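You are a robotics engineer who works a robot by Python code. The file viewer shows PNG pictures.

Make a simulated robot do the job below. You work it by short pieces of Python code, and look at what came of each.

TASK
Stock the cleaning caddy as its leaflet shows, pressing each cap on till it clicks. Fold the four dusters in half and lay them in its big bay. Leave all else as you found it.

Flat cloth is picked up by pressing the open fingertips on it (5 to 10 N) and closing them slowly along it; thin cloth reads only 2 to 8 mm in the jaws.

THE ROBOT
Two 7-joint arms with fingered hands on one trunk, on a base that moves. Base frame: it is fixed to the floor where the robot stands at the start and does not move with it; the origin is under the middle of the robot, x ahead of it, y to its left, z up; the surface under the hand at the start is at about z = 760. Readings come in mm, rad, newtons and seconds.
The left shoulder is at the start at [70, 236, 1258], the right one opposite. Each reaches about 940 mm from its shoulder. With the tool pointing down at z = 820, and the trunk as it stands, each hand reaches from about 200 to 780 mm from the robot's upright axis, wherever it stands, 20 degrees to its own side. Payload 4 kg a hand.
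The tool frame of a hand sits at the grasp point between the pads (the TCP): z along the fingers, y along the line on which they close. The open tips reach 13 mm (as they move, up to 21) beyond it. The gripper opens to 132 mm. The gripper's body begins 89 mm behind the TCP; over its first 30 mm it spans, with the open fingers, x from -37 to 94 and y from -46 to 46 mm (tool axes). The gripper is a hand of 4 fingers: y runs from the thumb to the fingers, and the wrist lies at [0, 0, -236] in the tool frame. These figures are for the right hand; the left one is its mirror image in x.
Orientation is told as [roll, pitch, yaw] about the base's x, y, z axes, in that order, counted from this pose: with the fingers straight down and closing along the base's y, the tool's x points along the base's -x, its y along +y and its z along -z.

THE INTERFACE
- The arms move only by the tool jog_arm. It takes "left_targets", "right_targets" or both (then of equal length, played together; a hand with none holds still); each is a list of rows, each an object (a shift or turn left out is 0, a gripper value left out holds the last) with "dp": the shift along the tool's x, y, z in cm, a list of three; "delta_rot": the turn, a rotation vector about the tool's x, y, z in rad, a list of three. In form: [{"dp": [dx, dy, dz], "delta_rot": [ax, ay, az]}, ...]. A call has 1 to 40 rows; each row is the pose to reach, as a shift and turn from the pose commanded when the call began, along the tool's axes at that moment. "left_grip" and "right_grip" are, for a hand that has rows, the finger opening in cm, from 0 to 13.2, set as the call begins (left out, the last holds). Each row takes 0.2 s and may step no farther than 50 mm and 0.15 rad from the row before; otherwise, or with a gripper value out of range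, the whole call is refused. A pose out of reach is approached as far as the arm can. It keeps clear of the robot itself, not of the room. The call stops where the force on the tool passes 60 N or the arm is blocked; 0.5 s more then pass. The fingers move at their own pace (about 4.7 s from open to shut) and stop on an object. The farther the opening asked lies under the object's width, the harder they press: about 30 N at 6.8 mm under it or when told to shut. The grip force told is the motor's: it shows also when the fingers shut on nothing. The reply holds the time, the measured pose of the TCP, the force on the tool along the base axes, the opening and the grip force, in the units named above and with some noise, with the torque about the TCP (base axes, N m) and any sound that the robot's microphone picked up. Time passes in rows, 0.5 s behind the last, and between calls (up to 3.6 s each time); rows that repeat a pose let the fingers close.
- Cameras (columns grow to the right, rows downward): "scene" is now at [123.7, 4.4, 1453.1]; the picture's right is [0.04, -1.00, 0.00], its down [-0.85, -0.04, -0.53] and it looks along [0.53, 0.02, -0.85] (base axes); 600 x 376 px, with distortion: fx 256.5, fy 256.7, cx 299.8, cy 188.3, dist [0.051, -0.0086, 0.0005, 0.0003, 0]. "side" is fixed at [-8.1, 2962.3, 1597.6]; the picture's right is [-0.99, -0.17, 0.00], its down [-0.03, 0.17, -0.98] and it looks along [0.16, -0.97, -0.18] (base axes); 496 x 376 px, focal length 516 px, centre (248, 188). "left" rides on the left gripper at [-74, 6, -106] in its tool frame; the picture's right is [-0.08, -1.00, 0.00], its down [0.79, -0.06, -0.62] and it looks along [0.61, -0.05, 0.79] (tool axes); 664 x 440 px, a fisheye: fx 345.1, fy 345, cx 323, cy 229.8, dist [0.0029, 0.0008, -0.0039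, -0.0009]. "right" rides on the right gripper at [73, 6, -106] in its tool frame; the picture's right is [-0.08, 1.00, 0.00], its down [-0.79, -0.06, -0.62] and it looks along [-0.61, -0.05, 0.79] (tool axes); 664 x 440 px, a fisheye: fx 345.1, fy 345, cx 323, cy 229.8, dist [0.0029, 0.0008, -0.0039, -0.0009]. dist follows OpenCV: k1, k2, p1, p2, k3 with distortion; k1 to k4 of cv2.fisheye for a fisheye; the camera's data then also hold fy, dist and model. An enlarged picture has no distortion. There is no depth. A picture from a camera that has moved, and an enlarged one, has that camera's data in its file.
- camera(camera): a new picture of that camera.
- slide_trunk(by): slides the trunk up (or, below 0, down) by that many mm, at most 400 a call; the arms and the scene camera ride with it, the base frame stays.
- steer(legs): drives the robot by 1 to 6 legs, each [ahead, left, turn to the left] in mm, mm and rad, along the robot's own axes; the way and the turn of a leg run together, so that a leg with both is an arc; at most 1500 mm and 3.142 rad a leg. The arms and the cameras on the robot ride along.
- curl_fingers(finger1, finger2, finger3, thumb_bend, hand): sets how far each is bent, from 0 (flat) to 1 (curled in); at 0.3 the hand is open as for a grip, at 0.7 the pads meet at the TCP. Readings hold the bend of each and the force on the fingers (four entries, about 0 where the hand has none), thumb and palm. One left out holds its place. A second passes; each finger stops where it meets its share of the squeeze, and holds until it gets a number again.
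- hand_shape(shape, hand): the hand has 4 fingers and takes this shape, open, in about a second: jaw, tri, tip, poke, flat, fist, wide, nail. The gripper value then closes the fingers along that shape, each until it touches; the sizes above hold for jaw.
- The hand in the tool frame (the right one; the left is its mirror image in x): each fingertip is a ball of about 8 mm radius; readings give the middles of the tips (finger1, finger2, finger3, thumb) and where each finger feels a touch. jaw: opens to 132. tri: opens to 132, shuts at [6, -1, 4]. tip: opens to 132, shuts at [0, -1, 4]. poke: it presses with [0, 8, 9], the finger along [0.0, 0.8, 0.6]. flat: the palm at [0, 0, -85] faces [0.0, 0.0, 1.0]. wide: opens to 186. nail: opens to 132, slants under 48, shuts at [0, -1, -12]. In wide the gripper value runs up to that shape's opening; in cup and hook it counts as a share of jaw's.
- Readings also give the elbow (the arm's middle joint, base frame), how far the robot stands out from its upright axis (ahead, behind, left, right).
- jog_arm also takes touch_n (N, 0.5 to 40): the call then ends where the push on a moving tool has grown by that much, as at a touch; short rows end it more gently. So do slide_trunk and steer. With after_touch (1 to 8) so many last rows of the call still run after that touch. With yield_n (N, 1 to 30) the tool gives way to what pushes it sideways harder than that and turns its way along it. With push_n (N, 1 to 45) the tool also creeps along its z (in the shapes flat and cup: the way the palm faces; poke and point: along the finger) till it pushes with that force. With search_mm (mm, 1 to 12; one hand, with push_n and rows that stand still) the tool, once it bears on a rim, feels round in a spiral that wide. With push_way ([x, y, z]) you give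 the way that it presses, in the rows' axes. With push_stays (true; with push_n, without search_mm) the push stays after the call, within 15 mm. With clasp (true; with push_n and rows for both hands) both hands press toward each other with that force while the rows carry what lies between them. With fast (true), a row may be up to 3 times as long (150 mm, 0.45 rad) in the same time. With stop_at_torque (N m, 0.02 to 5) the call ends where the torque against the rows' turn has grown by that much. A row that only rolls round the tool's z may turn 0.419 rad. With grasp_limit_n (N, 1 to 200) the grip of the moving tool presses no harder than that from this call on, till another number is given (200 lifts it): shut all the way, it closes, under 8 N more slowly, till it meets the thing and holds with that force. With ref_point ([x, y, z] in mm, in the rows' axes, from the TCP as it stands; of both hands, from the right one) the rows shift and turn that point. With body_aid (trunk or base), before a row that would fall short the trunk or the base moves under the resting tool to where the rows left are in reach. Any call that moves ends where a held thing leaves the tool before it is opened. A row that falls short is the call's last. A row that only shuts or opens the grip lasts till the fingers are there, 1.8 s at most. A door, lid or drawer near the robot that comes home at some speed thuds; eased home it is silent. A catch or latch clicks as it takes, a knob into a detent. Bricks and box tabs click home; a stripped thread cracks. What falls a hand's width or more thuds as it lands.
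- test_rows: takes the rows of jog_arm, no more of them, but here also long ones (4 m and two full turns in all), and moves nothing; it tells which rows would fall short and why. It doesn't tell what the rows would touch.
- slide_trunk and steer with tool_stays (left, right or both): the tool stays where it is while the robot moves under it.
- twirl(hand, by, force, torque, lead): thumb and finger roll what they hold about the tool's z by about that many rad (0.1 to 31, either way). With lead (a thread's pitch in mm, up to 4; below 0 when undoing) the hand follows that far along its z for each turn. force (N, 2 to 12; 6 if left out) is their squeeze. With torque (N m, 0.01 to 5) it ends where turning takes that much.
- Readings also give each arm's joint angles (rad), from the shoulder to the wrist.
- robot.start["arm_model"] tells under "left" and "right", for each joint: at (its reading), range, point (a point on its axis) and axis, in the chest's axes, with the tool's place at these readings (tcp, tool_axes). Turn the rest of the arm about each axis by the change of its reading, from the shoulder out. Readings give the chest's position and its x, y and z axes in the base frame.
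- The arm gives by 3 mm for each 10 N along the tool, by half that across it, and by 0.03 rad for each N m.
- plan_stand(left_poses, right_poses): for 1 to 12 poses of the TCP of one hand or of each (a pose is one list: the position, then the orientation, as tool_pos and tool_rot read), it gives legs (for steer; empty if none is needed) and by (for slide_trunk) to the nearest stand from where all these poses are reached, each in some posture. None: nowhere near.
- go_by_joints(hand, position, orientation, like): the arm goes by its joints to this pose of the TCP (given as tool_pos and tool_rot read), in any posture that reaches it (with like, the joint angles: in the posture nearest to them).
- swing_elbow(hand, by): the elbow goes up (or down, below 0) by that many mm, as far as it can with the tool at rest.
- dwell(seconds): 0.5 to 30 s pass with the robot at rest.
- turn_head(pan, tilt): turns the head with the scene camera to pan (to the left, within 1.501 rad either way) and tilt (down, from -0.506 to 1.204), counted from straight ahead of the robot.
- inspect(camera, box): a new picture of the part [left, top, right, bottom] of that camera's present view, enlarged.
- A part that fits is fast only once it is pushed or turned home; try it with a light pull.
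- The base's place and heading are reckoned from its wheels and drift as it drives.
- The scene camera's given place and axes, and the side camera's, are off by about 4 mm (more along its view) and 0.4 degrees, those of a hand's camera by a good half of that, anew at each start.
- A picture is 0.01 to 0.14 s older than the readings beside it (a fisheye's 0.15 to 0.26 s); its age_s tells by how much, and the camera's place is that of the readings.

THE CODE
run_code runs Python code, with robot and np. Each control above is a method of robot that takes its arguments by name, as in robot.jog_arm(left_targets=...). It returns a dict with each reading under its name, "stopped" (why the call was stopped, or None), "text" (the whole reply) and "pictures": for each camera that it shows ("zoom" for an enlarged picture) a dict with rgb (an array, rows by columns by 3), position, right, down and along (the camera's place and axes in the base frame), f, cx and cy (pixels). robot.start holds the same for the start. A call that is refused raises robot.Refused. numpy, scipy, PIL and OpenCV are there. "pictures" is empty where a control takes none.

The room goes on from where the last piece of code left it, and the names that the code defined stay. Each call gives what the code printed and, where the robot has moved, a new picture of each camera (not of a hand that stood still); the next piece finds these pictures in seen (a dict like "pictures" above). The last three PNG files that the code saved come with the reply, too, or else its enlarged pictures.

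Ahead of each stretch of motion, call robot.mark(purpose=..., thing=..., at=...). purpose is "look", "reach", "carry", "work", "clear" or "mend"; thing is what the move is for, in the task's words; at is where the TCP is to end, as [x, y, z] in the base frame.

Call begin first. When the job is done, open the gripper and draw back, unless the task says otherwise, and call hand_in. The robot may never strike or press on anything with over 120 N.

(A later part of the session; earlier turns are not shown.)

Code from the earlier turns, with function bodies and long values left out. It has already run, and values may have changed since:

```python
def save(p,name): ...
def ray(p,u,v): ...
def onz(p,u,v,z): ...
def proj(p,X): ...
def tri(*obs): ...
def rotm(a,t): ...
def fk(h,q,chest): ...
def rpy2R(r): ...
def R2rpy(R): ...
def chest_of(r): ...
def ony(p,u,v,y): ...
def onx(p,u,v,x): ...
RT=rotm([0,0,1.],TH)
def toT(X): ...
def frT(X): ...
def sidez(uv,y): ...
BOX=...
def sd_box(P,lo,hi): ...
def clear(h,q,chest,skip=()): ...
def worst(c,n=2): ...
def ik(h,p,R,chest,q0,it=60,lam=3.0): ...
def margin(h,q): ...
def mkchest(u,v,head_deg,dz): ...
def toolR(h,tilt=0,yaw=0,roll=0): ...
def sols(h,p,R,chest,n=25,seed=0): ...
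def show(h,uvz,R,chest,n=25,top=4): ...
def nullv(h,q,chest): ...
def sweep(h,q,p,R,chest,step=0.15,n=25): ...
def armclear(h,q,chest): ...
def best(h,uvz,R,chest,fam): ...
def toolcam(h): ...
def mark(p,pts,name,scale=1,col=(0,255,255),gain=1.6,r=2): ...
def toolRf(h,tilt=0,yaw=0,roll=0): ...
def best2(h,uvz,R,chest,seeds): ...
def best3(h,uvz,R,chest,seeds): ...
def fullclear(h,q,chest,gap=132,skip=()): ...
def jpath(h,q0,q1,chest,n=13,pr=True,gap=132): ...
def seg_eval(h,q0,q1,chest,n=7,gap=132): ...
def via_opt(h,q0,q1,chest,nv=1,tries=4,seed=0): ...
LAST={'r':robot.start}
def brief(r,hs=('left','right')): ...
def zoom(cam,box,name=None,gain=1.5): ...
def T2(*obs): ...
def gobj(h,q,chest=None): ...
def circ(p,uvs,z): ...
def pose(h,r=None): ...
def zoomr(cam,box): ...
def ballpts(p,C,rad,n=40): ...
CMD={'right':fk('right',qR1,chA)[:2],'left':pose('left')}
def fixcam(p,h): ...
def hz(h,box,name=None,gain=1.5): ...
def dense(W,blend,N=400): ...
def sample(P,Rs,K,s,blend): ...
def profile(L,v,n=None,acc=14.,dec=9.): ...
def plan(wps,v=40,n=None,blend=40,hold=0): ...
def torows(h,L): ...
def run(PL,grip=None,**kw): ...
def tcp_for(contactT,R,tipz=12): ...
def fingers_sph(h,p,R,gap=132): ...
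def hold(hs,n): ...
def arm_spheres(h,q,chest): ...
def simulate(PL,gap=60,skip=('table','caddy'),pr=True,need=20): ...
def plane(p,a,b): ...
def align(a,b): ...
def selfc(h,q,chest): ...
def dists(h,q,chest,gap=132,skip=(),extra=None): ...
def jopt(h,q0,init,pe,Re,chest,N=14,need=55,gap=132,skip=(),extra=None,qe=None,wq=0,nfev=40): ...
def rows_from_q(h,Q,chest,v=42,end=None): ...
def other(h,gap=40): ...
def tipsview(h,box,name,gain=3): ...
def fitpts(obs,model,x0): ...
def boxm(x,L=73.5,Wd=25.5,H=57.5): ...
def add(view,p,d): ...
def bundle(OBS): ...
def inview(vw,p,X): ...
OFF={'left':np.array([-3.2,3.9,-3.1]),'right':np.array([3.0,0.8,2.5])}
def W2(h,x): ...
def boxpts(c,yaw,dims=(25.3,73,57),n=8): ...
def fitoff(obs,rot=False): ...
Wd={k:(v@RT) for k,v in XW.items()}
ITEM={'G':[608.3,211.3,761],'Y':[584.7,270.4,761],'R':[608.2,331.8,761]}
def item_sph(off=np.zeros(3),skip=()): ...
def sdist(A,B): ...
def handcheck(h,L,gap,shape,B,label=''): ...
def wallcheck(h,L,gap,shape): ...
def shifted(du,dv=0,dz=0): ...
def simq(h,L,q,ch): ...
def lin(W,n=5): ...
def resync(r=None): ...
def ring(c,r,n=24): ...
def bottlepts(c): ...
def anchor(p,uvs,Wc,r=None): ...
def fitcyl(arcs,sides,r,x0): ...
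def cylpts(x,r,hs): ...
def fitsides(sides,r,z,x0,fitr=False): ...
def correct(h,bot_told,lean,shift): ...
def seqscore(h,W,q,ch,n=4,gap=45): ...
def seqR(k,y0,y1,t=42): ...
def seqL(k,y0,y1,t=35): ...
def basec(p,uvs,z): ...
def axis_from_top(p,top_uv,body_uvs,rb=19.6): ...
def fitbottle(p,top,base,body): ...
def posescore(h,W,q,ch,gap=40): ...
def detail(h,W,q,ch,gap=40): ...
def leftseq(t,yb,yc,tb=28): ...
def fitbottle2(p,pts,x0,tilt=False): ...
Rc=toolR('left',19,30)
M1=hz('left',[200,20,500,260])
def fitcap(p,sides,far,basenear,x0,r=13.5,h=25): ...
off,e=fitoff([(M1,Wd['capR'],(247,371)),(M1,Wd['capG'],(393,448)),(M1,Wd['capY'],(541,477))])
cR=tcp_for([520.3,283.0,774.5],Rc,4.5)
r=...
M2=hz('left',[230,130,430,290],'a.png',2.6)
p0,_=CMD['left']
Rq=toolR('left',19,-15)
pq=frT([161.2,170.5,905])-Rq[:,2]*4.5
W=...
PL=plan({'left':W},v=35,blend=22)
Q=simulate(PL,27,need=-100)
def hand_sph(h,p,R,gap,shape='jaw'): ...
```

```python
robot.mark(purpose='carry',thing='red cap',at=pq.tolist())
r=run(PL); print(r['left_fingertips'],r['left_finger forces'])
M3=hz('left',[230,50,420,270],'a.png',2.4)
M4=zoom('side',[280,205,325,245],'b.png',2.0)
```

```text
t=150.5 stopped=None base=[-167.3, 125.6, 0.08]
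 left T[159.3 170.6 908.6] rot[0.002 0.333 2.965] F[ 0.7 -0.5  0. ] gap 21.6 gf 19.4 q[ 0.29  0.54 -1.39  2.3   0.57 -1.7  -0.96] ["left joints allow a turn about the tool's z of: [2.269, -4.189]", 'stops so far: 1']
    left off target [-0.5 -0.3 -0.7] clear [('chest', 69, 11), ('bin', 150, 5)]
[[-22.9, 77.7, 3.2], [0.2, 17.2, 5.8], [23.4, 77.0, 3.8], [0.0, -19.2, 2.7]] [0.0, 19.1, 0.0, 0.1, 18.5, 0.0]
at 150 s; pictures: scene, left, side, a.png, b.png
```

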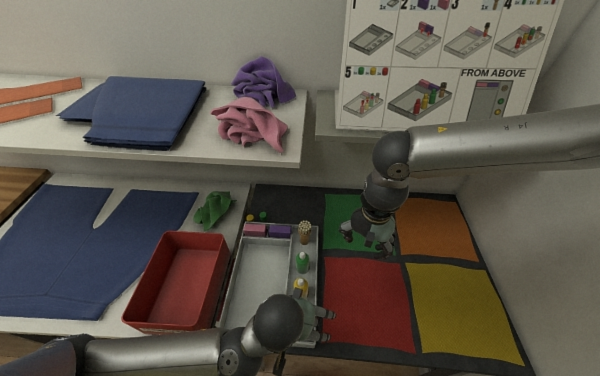

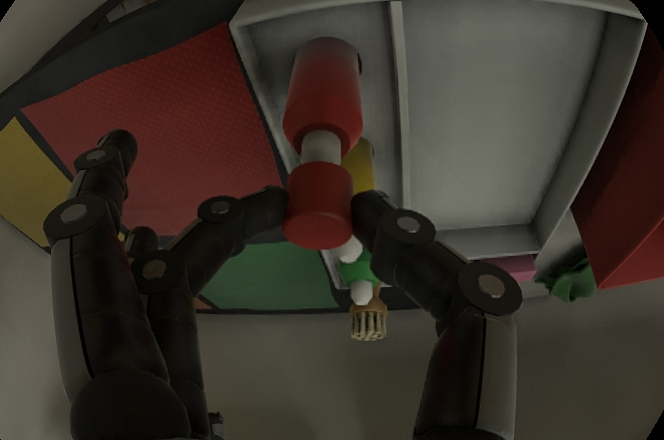

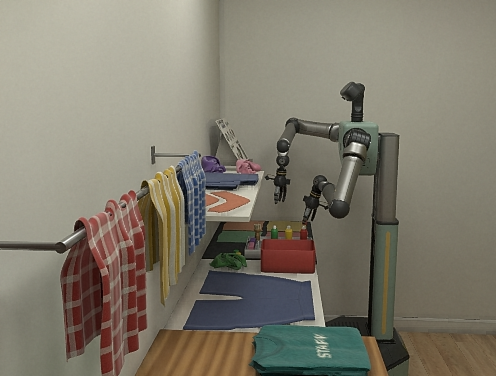

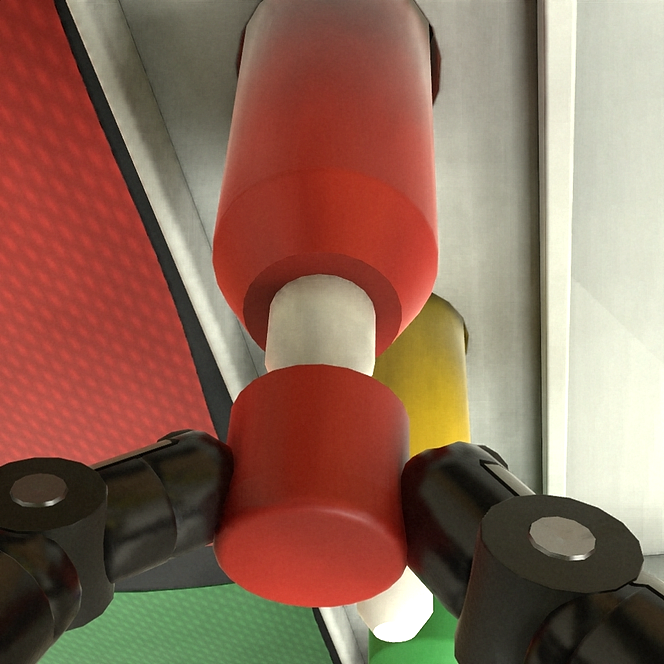

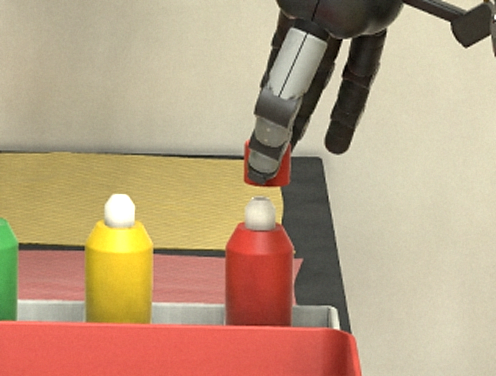

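```python
p0,Rq=CMD['left']; a=p0+frT([4.3,-1.4,-4])
PL={'left':[(p0+frT([3,-1,-1.5]),Rq),(a,Rq)]+[(a-[0,0,z],Rq) for z in (3,6,9,12,15,18,20,22,24)]}; simulate(PL,27,need=20)
robot.mark(purpose='work',thing='red cap',at=(a-[0,0,22]).tolist())
r=run(PL,touch_n=5); print(r['left_fingertips'],r['left_finger forces'])
M3=hz('left',[230,50,420,270],'a.png',2.4)
M4=zoom('side',[280,205,325,245],'b.png',2.0)
```

```text
sim left 11 rows clear (73, 'chest', 11, 0) margin (0.23, 4, 0) err 0.0 q [ 0.21  0.52 -1.33  2.22  0.61 -1.62 -1.07]
t=152.9 stopped=None base=[-167.3, 125.6, 0.08]
 left T[164.4 168.9 882.4] rot[0.003 0.335 2.965] F[-0.1  0.   3.9] gap 21.6 gf 19.6 q[ 0.22  0.52 -1.35  2.23  0.59 -1.62 -1.03] ["left joints allow a turn about the tool's z of: [2.793, -4.363]", 'stops so far: 1']
    left off target [ 0.3 -0.6  1.1] clear [('chest', 86, 10), ('bin', 152, 5)]
[[-22.9, 77.7, 3.2], [0.2, 17.2, 5.8], [23.4, 77.0, 3.8], [0.0, -19.2, 2.7]] [0.0, 18.7, 0.0, 0.0, 18.7, 0.1]
at 153 s; pictures: scene, left, side, a.png, b.png
```

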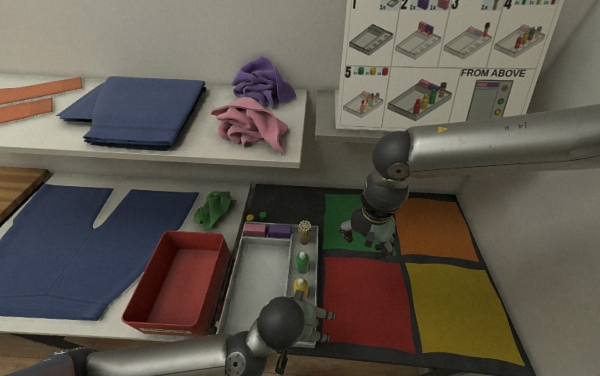

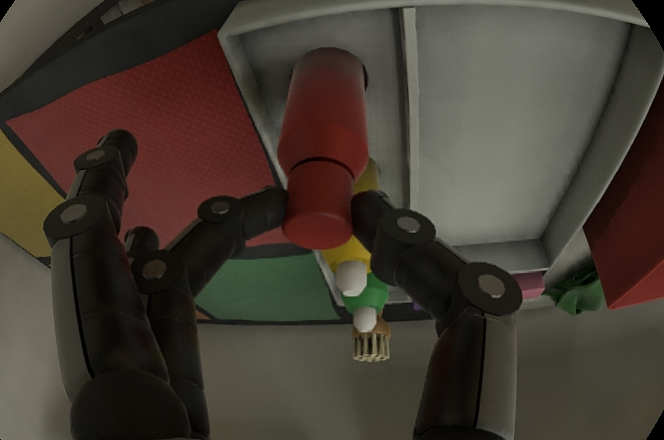

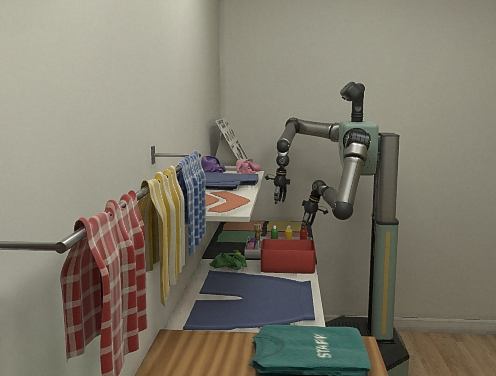

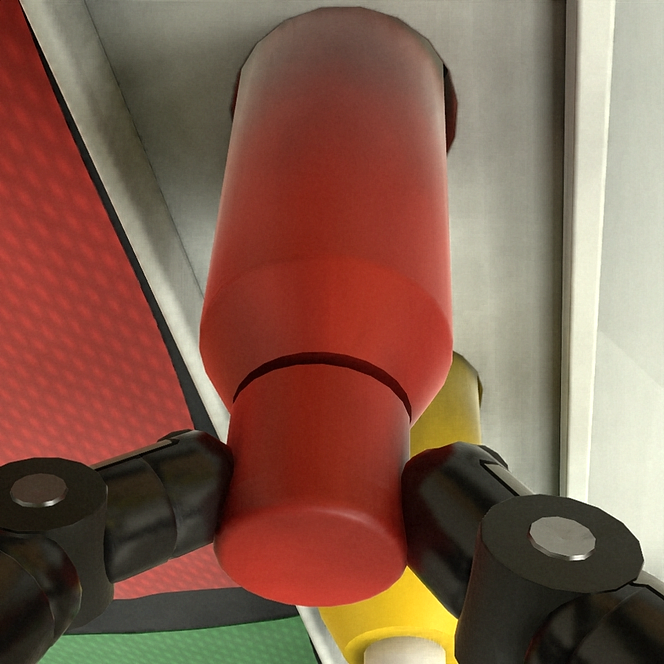

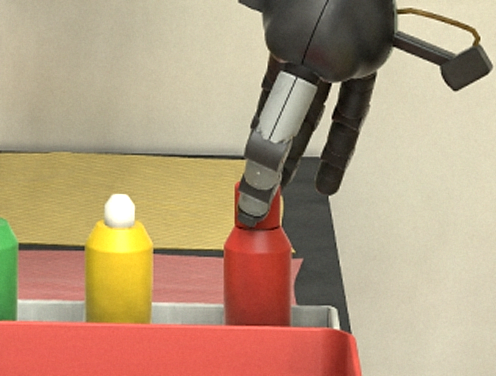

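```python
def press(h,F,n=8,grip=None,**kw):
    R=CMD[h][1]; way=(R.T@np.array([0,0,-1.])).tolist()
    return run(hold([h],n),grip,push_n=F,push_way=way,**kw)
r=press('left',18,8); print(r['left_fingertips'],r['left_finger forces']); print([l for l in r['text'].split('\n') if 'sound' in l or 'click' in l or 'mean' in l])
M3=hz('left',[230,50,420,270],'a.png',2.4)
```

```text
t=154.8 stopped=None base=[-167.3, 125.6, 0.08]
 left T[164.  168.4 879.4] rot[0.007 0.34  2.967] F[-1.1  1.8 18.6] gap 22.4 gf 23.1 q[ 0.22  0.52 -1.34  2.22  0.6  -1.6  -1.03] ["left joints allow a turn about the tool's z of: [2.967, -4.363]", 'heard: snap', 'stops so far: 1']
    left off target [-0.1 -1.1 -1.9] clear [('chest', 88, 10), ('bin', 154, 5)]
[[-22.9, 77.7, 3.2], [0.8, 17.2, 4.5], [23.4, 77.0, 3.8], [0.0, -19.2, 2.7]] [0.0, 24.6, 0.0, 0.1, 26.4, 0.0]
['left_mean force: [-0.86, 1.23, 14.87]', 'right_mean force: [-0.19, -0.3, 0.02]']
at 155 s; pictures: scene, side, a.png
```

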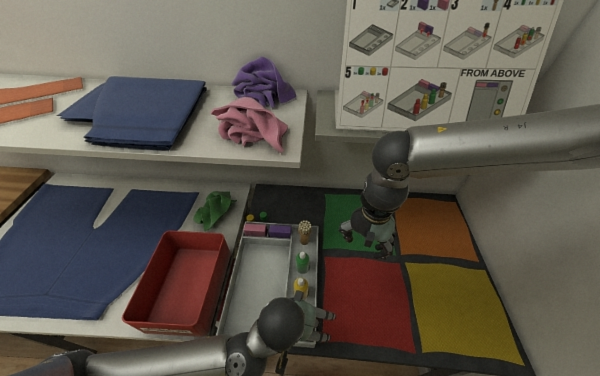

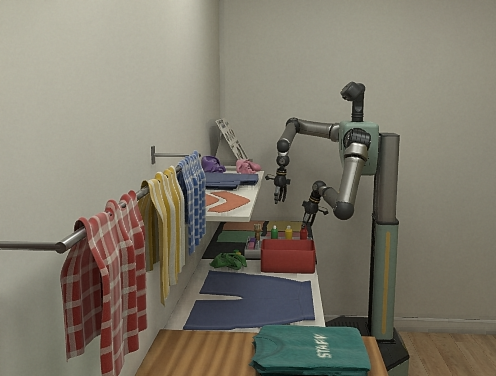

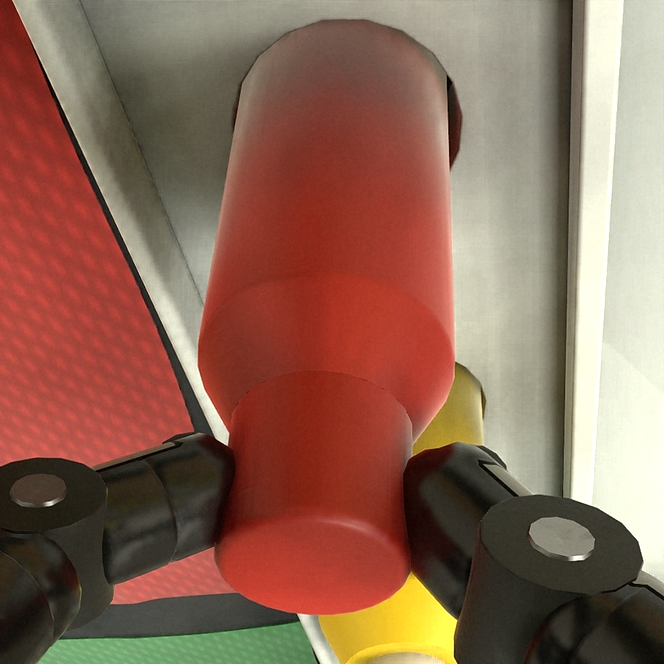

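```python
def lightpull(h,up=10):
    p0,R=CMD[h]
    PL={h:[(p0+[0,0,z],R) for z in (up*0.35,up*0.7,up,up,up)]}
    r=run(PL); print([l for l in r['text'].split('\n') if h+'_mean' in l]); return r
r=lightpull('left')
M3=hz('left',[230,50,420,270],'a.png',2.4)
```

```text
t=155.8 stopped=None base=[-167.2, 125.5, 0.08]
 left T[164.1 169.1 881.7] rot[0.002 0.333 2.964] F[ 0.6 -0.6 -1.3] gap 21.6 gf 21.0 q[ 0.22  0.52 -1.35  2.23  0.59 -1.62 -1.02] ["left joints allow a turn about the tool's z of: [2.793, -4.363]", 'stops so far: 1']
    left off target [ 0.1  0.7 -7.7] clear [('chest', 86, 10), ('bin', 152, 5)]
['left_mean force: [0.55, -0.55, -1.17]']
at 156 s; pictures: scene, side, a.png
```

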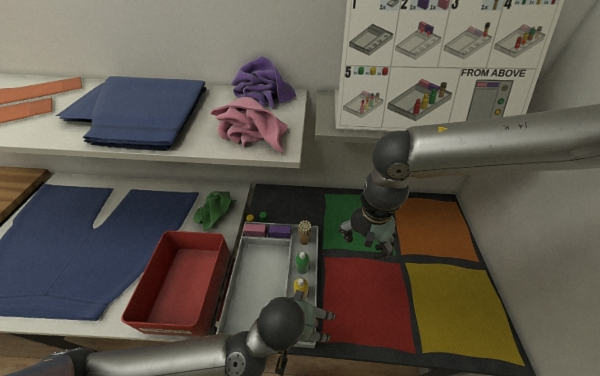

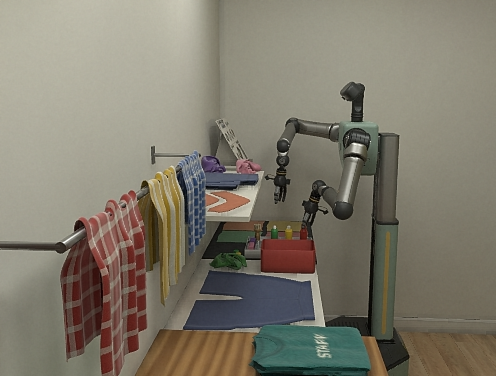

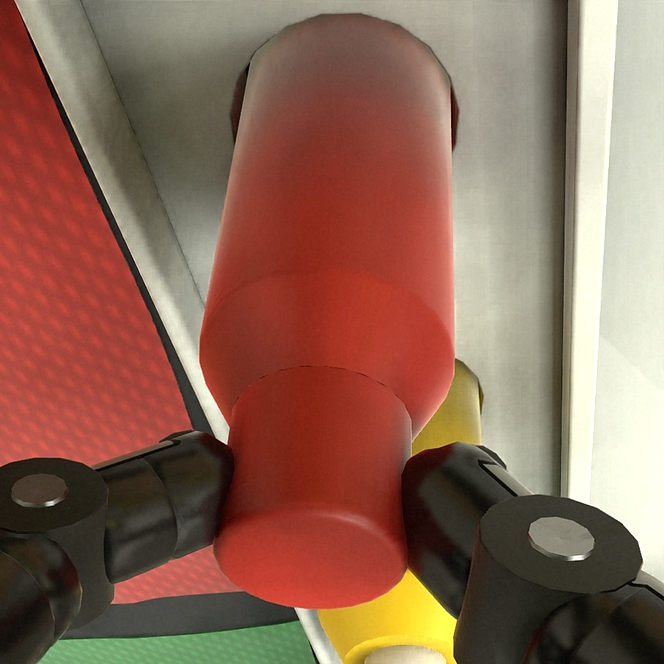

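```python
CMD['left']=(pose('left')[0]+frT([0,0.5,0.3]),Rq); p0,_=CMD['left']
ITEM['Rc']=ITEM.pop('R')
Rc=toolR('left',19,54); cG=tcp_for([519.8,333.4,774.5],Rc,4.5)
W=[(p0+frT([0,2,36]),Rq),(frT([215,262,918]),toolR('left',19,-10)),(frT([370,315,897]),toolR('left',19,8)),(frT([470,333,870]),toolR('left',19,36)),(cG+frT([0,0,48]),Rc)]
PL=plan({'left':W},v=38,blend=22); PL['left']=[CMD['left']]*4+PL['left']; Q=simulate(PL,37,need=20)
handcheck('left',PL['left'],37,'tip',item_sph(OFF['left']),'items'); print([q.round(1).tolist() for q in Q['left'][::4]])
robot.mark(purpose='reach',thing='green cap',at=cG.tolist())
r=run(PL,{'left':37}); print(r['left_fingertips'])
M1=hz('left',[250,30,460,240]); mark(M1,np.vstack([ring(c,13.5) for c in ([519.8,333.8,782],[502.4,380.1,782])]),'a.png',gain=2.4,r=1)
```

```text
sim left 22 rows clear (23, 'shelfU', 12, 15) margin (0.19, 4, 7) err 0.2 q [ 0.67 -0.16 -0.28  0.77  0.88 -1.23 -1.18]
   items [1, 1, 1, 1, 2, 12, 13, 9, 14, 28, 26, 31, 30, 31, 18, 34, 64, 70, 53, 45, 43, 43] (1.8, 17, 26)
[[0.2, 0.5, -1.3, 2.2, 0.6, -1.6, -1.1], [0.2, 0.5, -1.3, 2.2, 0.6, -1.6, -1.0], [0.0, 0.5, -0.9, 2.3, 0.8, -1.7, -1.5], [0.2, 0.3, -0.6, 1.9, 0.9, -1.7, -1.8], [0.4, 0.1, -0.5, 1.4, 1.0, -1.5, -1.5], [0.7, -0.1, -0.3, 0.8, 0.9, -1.2, -1.2]]
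t=162.3 stopped=None base=[-167.3, 125.6, 0.08]
 left T[518.6 333.  826.7] rot[-0.002  0.332 -2.121] F[ 0.5 -0.5  0.1] gap 39.2 gf 0.0 q[ 0.65 -0.14 -0.31  0.81  0.89 -1.26 -1.16] ["left joints allow a turn about the tool's z of: [4.887, -1.047]", 'stops so far: 1']
    left off target [-0.4  0.8 -0.1] clear [('gcloth', 56, 28), ('shelfU', 62, 10)]
[[-23.0, 102.5, -13.7], [-0.2, 26.5, 4.8], [24.1, 100.7, -10.1], [0.6, -29.0, 3.5]]
at 162 s; pictures: scene, left, side, a.png
```

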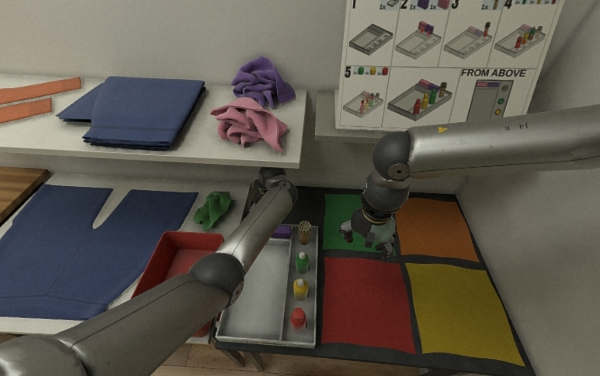

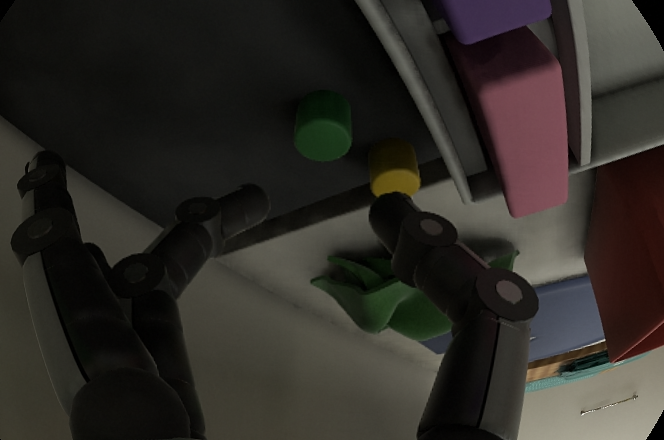

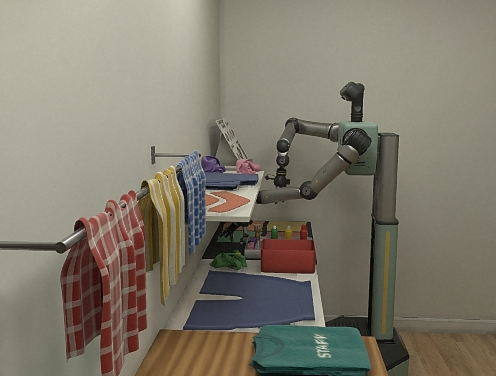

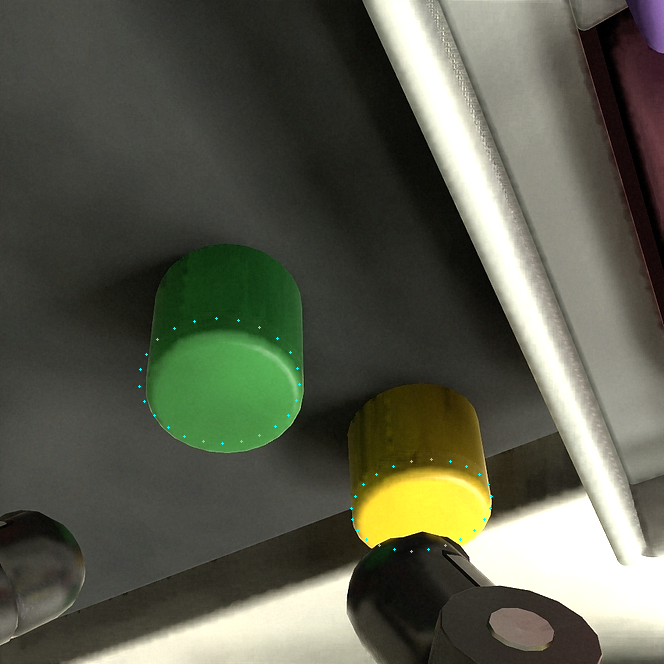

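```python
x,e=fitcap(M1,[(146,390),(303,390),(154,295),(302,295)],[(225,453),(175,436),(275,437)],[(226,244),(180,258),(272,258)],[520,334,759],h=24); print(x,e)
ct=onz(M1,225,389,782.5)@RT; print(ct)
c=0.5*(ct[:2]+x[:2])
cG=tcp_for([c[0]+0.8,c[1]-0.6,775.5],Rc,4.5); print(toT(cG))
PL=plan({'left':[(cG+frT([0,0,30]),Rc),(cG,Rc)]},v=10,blend=10); simulate(PL,37,need=15)
if np.linalg.norm(c-[520,334])<5:
    r=run(PL,touch_n=4)
    if r['stopped'] is None:
        r=run(hold(['left'],3),{'left':17},grasp_limit_n=25); print(r['left_fingertips'],r['left_finger forces'],r.get('left_touch'))
M2=hz('left',[230,130,430,290],'a.png',2.6)
```

```text
[520.32 336.33 759.17] 0.25
[519.146 334.659 782.5  ]
[519.7 333.7 779.8]
 sim left 6 rows clear (54, 'gcloth', 28, 2) margin (0.23, 2, 5) err 0.2 q [ 0.69 -0.17 -0.2   0.6   0.7  -1.08 -1.02]
t=165.0 stopped=stopped in row 6 (left hand): the force on the tool changed by as much as was asked; the commanded pose now lies on the row's line, as far along as the tool got base=[-167.3, 125.6, 0.08]
 left T[519.8 334.4 784.3] rot[-0.003  0.332 -2.122] F[ 0.8 -0.7  0.4] gap 37.2 gf 0.1 q[ 0.67 -0.17 -0.22  0.64  0.73 -1.11 -1.04] ["left joints allow a turn about the tool's z of: [4.887, -2.094]", 'stops so far: 1', "stopped in row 6 (left hand): the force on the tool changed by as much as was asked; the commanded pose now lies on the row's line, as far along as the tool got"]
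    left off target [0.1 0.7 4.5] clear [('gcloth', 54, 28), ('chest', 77, 4)]
at 165 s; pictures: scene, left, side, a.png
```

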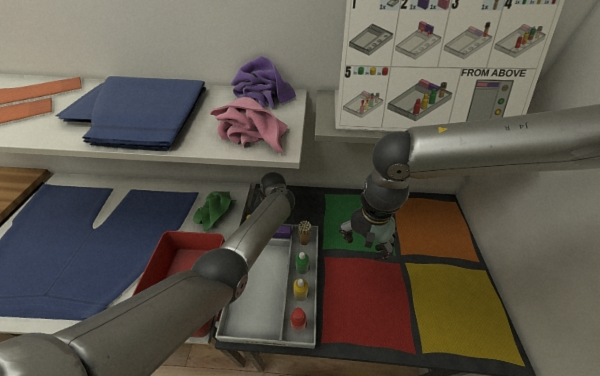

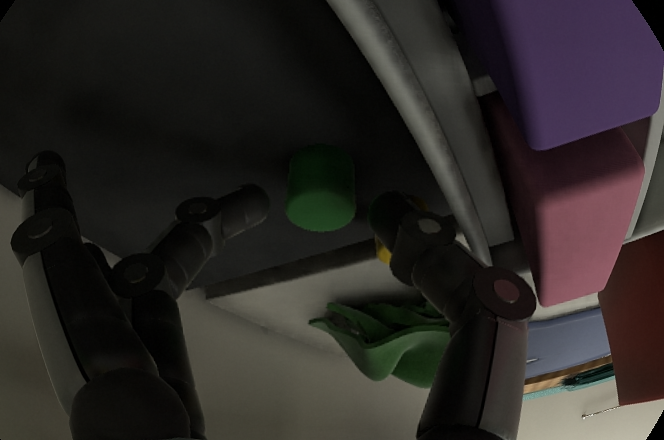

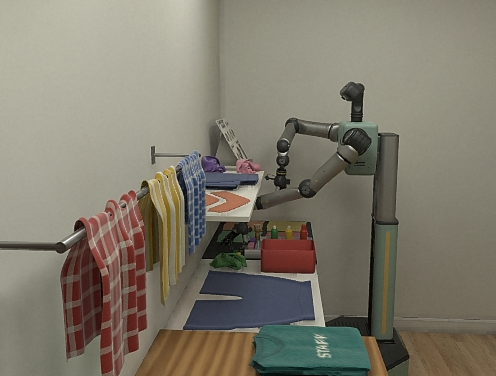

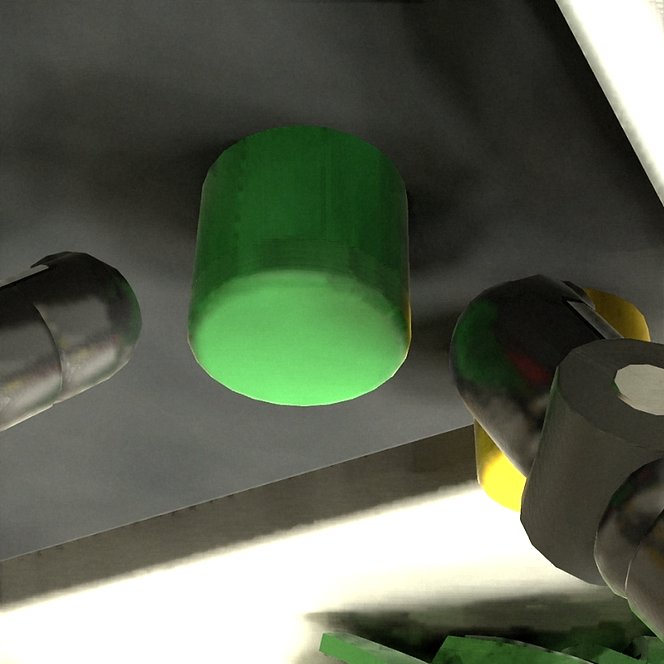

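```python
Rc=toolR('left',19,51); cG2=tcp_for([c[0]+0.8,c[1]-0.4,776],Rc,4.5); p0=CMD['left'][0]
robot.mark(purpose='reach',thing='green cap',at=cG2.tolist())
PL={'left':[(p0+[0,0,0.5],toolR('left',19,52.5)),(cG2+[0,0,4],Rc),(cG2+[0,0,2],Rc),(cG2,Rc)]}
r=run(PL,{'left':32},touch_n=4)
if r['stopped'] is None:
    r=run(hold(['left'],3),{'left':17},grasp_limit_n=25); print(r['left_fingertips'],r['left_finger forces'],r.get('left_touch'))
M2=hz('left',[230,130,430,290],'a.png',2.6)
```

```text
t=166.2 stopped=None base=[-167.2, 125.6, 0.08]
 left T[519.8 333.5 781.1] rot[ 0.     0.33  -2.166] F[ 2.6 -0.4  2.6] gap 31.6 gf 0.2 q[ 0.65 -0.16 -0.22  0.68  0.71 -1.11 -1.08] ["left joints allow a turn about the tool's z of: [4.887, -1.396]", 'stops so far: 1']
    left off target [ 0.2 -0.5  0.8] clear [('gcloth', 54, 28), ('chest', 74, 4)]
t=167.4 stopped=None base=[-167.3, 125.6, 0.08]
 left T[519.1 333.9 779.8] rot[ 0.003  0.33  -2.164] F[ 0.4 -0.6  0.2] gap 22.6 gf 11.2 q[ 0.65 -0.16 -0.22  0.68  0.71 -1.1  -1.08] ["left joints allow a turn about the tool's z of: [4.887, -1.396]", 'stops so far: 1']
    left off target [-0.6 -0.  -0.5] clear [('gcloth', 55, 27), ('chest', 73, 4)]
[[-22.8, 92.5, -3.2], [-0.2, 19.1, 4.8], [23.7, 88.0, -0.4], [-0.2, -20.0, 2.8]] [0.1, 10.2, 0.0, 0.0, 10.2, 0.0] [None, [0.1, 13.6, 4.3], None, [1.3, -13.0, 2.5]]
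at 167 s; pictures: scene, left, side, a.png
```

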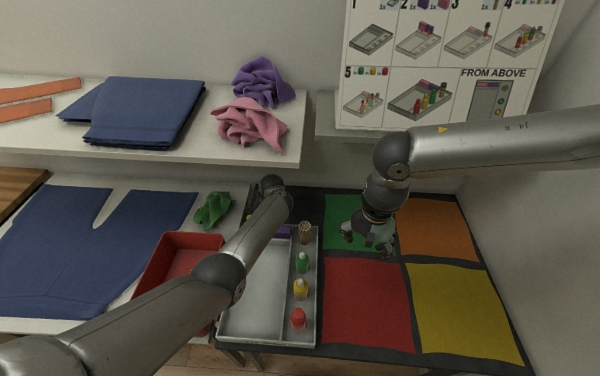

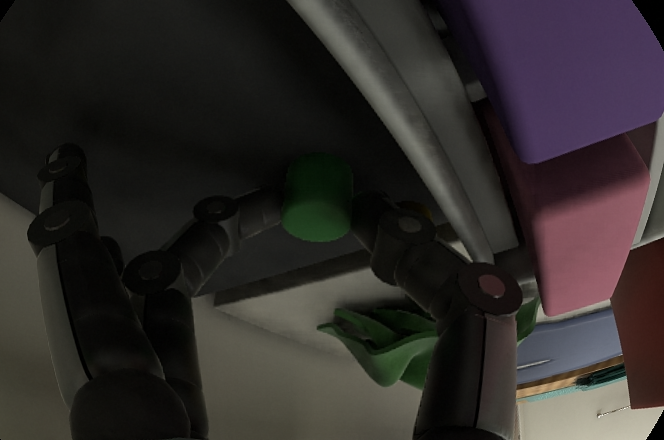

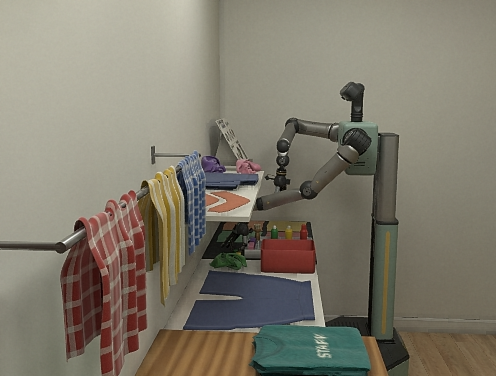

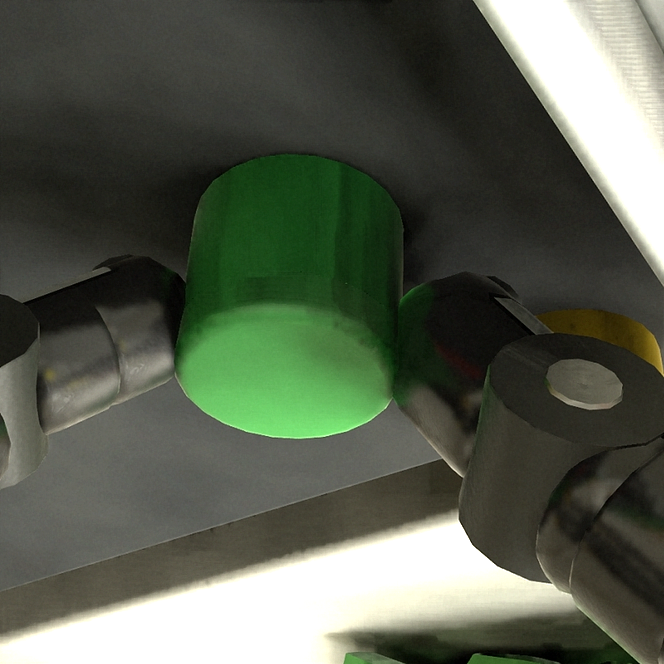

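```python
p0,_=CMD['left']; Rq=toolR('left',19,-5)
pq=frT([323.5,170.6,906.5])-Rq[:,2]*4.5
W=[(p0+frT([2,0,64]),Rc),(frT([470,325,868]),toolR('left',19,30)),(frT([365,312,895]),toolR('left',19,5)),(frT([322,262,914]),Rq),(pq+frT([0,20,3]),Rq),(pq,Rq)]
PL=plan({'left':W},v=35,blend=22); Q=simulate(PL,27,need=20)
handcheck('left',PL['left'],27,'tip',item_sph(OFF['left']),'items'); d=[sdist(np.vstack([arm_spheres('left',q,chest_of(LAST['r']))[0][3:],hand_sph('left',*pr,27,'tip')]),other('right',55))[0] for q,pr in zip(Q['left'],PL['left'])]; print(d[-6:]); print([q.round(1).tolist() for q in Q['left'][::3]])
```

```text
sim left 17 rows clear (27, 'shelfU', 12, 7) margin (0.24, 2, 0) err 0.1 q [ 0.29  0.22 -0.95  1.9   0.81 -1.72 -1.48]
   items [37, 40, 51, 56, 65, 71, 45, 18, 16, 28, 21, 20, 25, 24, 19, 21, 22] (16.6, 23, 5)
[119.2, 91.1, 68.0, 53.7, 44.8, 40.8]
[[0.7, -0.2, -0.2, 0.7, 0.7, -1.1, -1.1], [0.6, -0.1, -0.4, 1.0, 0.9, -1.4, -1.3], [0.4, 0.1, -0.5, 1.4, 0.9, -1.5, -1.6], [0.2, 0.2, -0.5, 1.8, 0.9, -1.6, -1.8], [0.2, 0.3, -0.8, 2.0, 0.8, -1.7, -1.7], [0.3, 0.2, -0.9, 1.9, 0.8, -1.7, -1.5]]
at 167 s; pictures: none, as the robot has not moved
```

```python
robot.mark(purpose='carry',thing='green cap',at=pq.tolist())
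r=run(PL); print(r['left_fingertips'],r['left_finger forces'])
M3=hz('left',[230,50,420,270],'a.png',2.4)
M4=zoom('side',[252,205,297,245],'b.png',2.0)
```

```text
t=171.3 stopped=None base=[-167.3, 125.6, 0.08]
 left T[321.8 170.2 911.5] rot[ 0.002  0.333 -3.139] F[ 0.6 -0.5  0. ] gap 21.8 gf 9.6 q[ 0.29  0.22 -0.96  1.91  0.77 -1.72 -1.43] ["left joints allow a turn about the tool's z of: [2.618, -4.712]", 'stops so far: 1']
    left off target [-0.3 -0.5  0.7] clear [('chest', 89, 4), ('shelfU', 100, 12)]
[[-23.6, 78.1, 4.4], [-0.2, 19.1, 4.8], [23.7, 80.5, 2.8], [-0.8, -21.0, 4.2]] [0.0, 9.6, 0.0, 0.1, 9.6, 0.0]
at 171 s; pictures: scene, left, side, a.png, b.png
```

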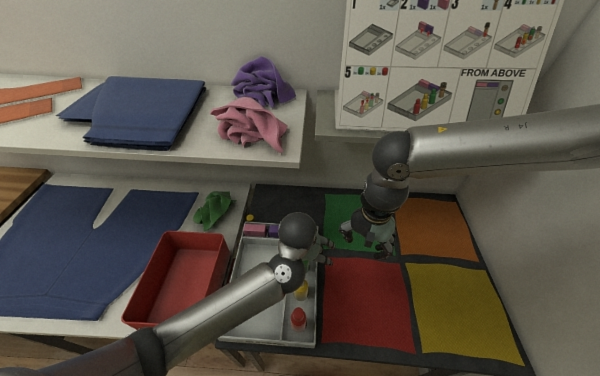

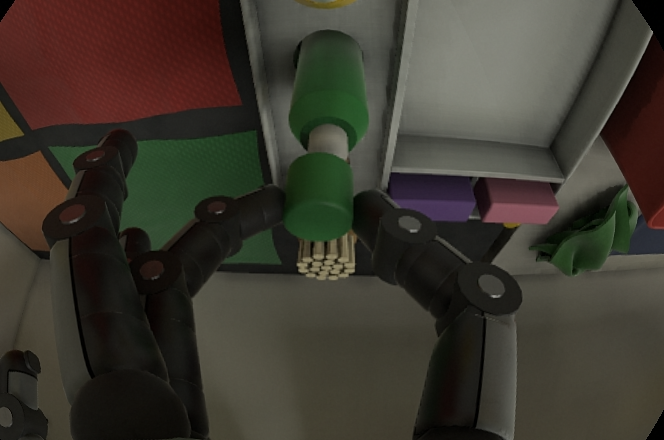

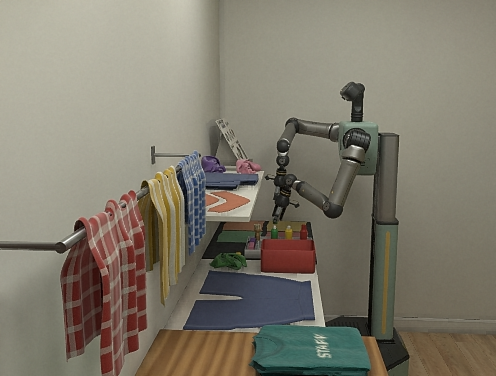

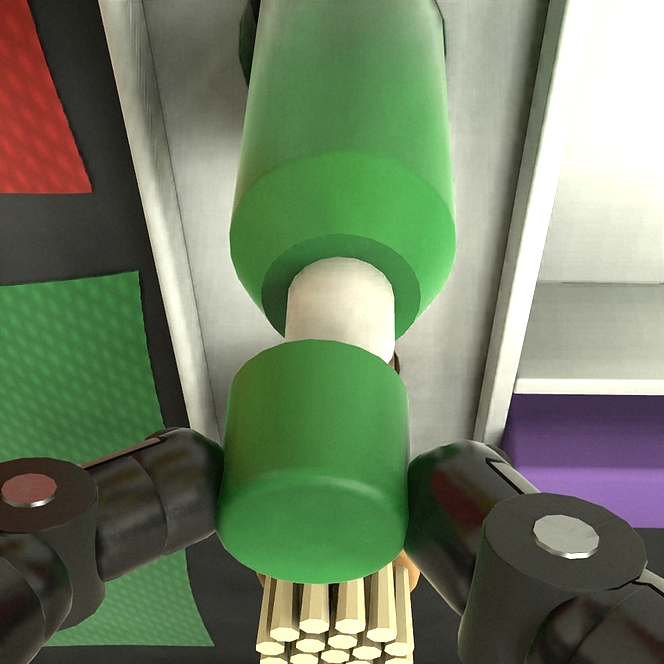

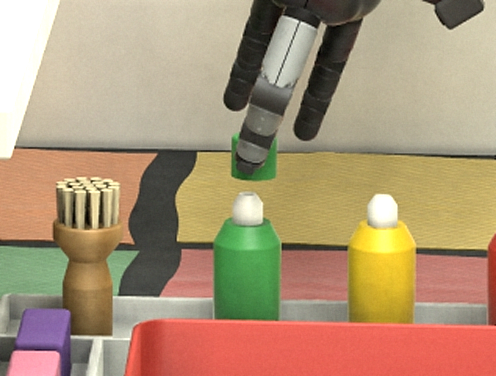

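```python
p0,Rq=CMD['left']; a=p0+frT([3.3,2.7,-4])
PL={'left':[(p0+frT([2.3,1.9,-1.5]),Rq),(a,Rq)]+[(a-[0,0,z],Rq) for z in (3,6,9,12,15,18,20,22,23.5)]}; simulate(PL,27,need=20)
robot.mark(purpose='work',thing='green cap',at=(a-[0,0,23]).tolist())
r=run(PL,{'left':13},touch_n=5); print(r['left_fingertips'],r['left_finger forces'])
M3=hz('left',[230,50,420,270],'a.png',2.4)
if r['left_tool_pos'][2]<p0[2]-22:
    r=press('left',18,8); print([l for l in r['text'].split('\n') if 'heard' in l])
    M3=hz('left',[230,50,420,270],'b.png',2.4)
```

```text
sim left 11 rows clear (81, 'chest', 4, 10) margin (0.3, 6, 0) err 0.0 q [ 0.21  0.17 -0.88  1.84  0.76 -1.63 -1.52]
t=173.8 stopped=None base=[-167.3, 125.6, 0.08]
 left T[325.2 172.9 884.3] rot[ 0.002  0.335 -3.139] F[ 0.5 -0.2  3.3] gap 21.8 gf 12.5 q[ 0.22  0.18 -0.9   1.85  0.76 -1.63 -1.49] ["left joints allow a turn about the tool's z of: [2.967, -4.887]", 'stops so far: 1']
    left off target [-0.1 -0.6  1. ] clear [('chest', 83, 4), ('shelfU', 105, 12)]
[[-23.6, 78.1, 4.4], [-0.2, 19.1, 4.8], [22.6, 77.9, 4.2], [-0.8, -21.0, 4.2]] [0.0, 10.5, 0.0, 0.1, 11.1, 0.1]
t=175.6 stopped=None base=[-167.3, 125.6, 0.08]
 left T[325.6 172.7 879.8] rot[ 0.007  0.342 -3.136] F[-0.2  0.5 16.9] gap 23.6 gf 24.7 q[ 0.2   0.17 -0.88  1.84  0.75 -1.6  -1.5 ] ["left joints allow a turn about the tool's z of: [3.142, -5.061]", 'heard: snap', 'stops so far: 1']
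    left off target [ 0.3 -0.7 -3.5] clear [('chest', 81, 4), ('shelfU', 109, 12)]
['heard: snap']
at 176 s; pictures: scene, left, side, a.png, b.png
```

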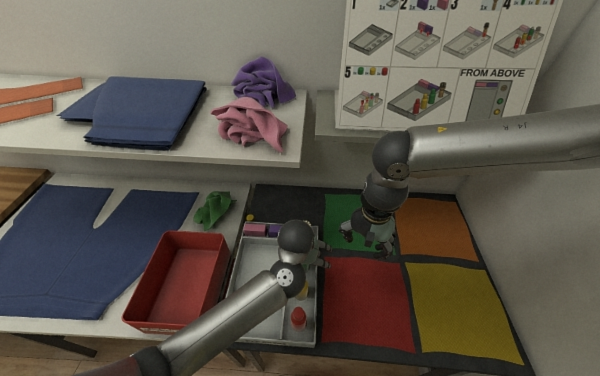

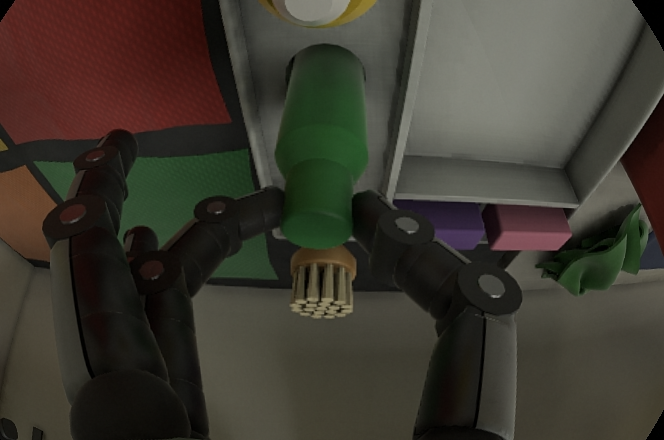

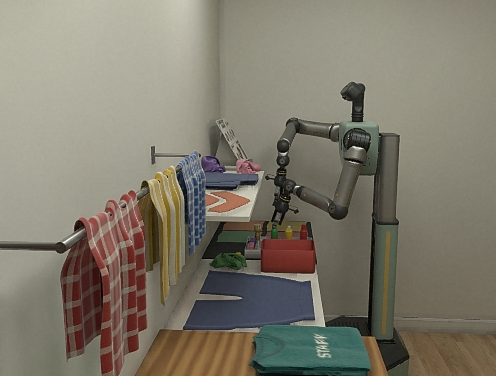

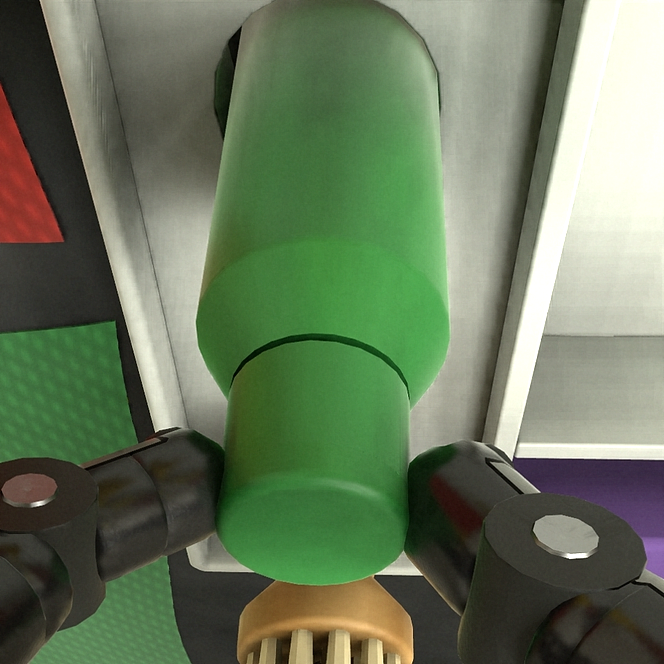

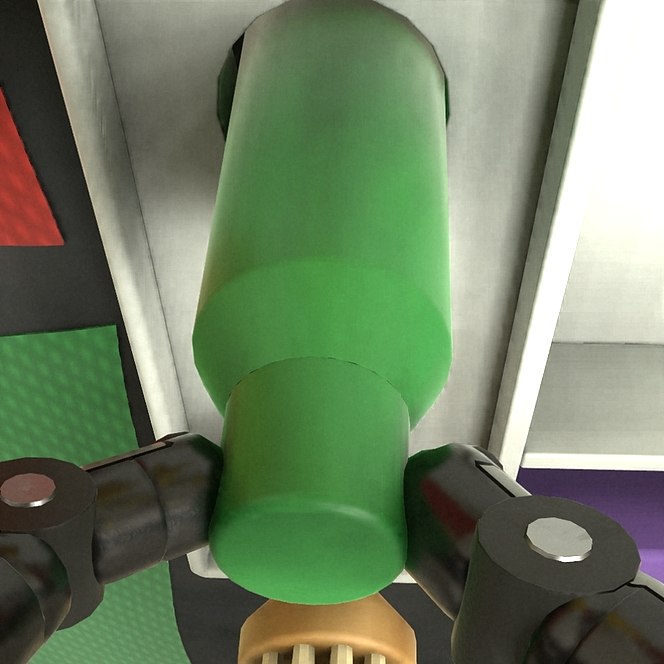

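```python
r=lightpull('left'); M3=hz('left',[230,50,420,270],'b.png',2.4)
CMD['left']=(pose('left')[0]+frT([0,0.5,0]),Rq); p0,_=CMD['left']
if r['left_mean force'][2]<-0.6:
    ITEM['Gc']=ITEM.pop('G'); BOX['gcloth']=([440,438,760],[640,600,835])
    Rc=toolR('left',19,27); cY=tcp_for([502.4,380.1,775],Rc,4.5)
    W=[(p0+frT([0,2,36]),Rq),(frT([322,262,919]),Rq),(frT([375,320,895]),toolR('left',19,8)),(frT([465,365,868]),toolR('left',19,22)),(cY+frT([0,0,46]),Rc)]
    PL=plan({'left':W},v=38,blend=22); PL['left']=[CMD['left']]*4+PL['left']; Q=simulate(PL,37,need=20)
    handcheck('left',PL['left'],37,'tip',item_sph(OFF['left']),'items')
    robot.mark(purpose='reach',thing='yellow cap',at=cY.tolist())
    r=run(PL,{'left':37}); print(r['left_fingertips'])
    M1=hz('left',[230,30,440,240]); mark(M1,ring([502.4,380.1,782],13.5),'a.png',gain=2.4,r=1)
```

```text
t=177.6 stopped=None base=[-167.3, 125.6, 0.08]
 left T[325.7 172.2 881.6] rot[ 0.003  0.333 -3.14 ] F[ 0.4 -0.6  1.6] gap 22.6 gf 10.9 q[ 0.22  0.18 -0.89  1.84  0.75 -1.62 -1.49] ["left joints allow a turn about the tool's z of: [2.967, -4.887]", 'stops so far: 1']
    left off target [ 0.1 -0.5 -8.2] clear [('chest', 82, 4), ('shelfU', 106, 12)]
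['left_mean force: [0.36, -0.86, -0.08]']
at 178 s; pictures: scene, side, b.png
```

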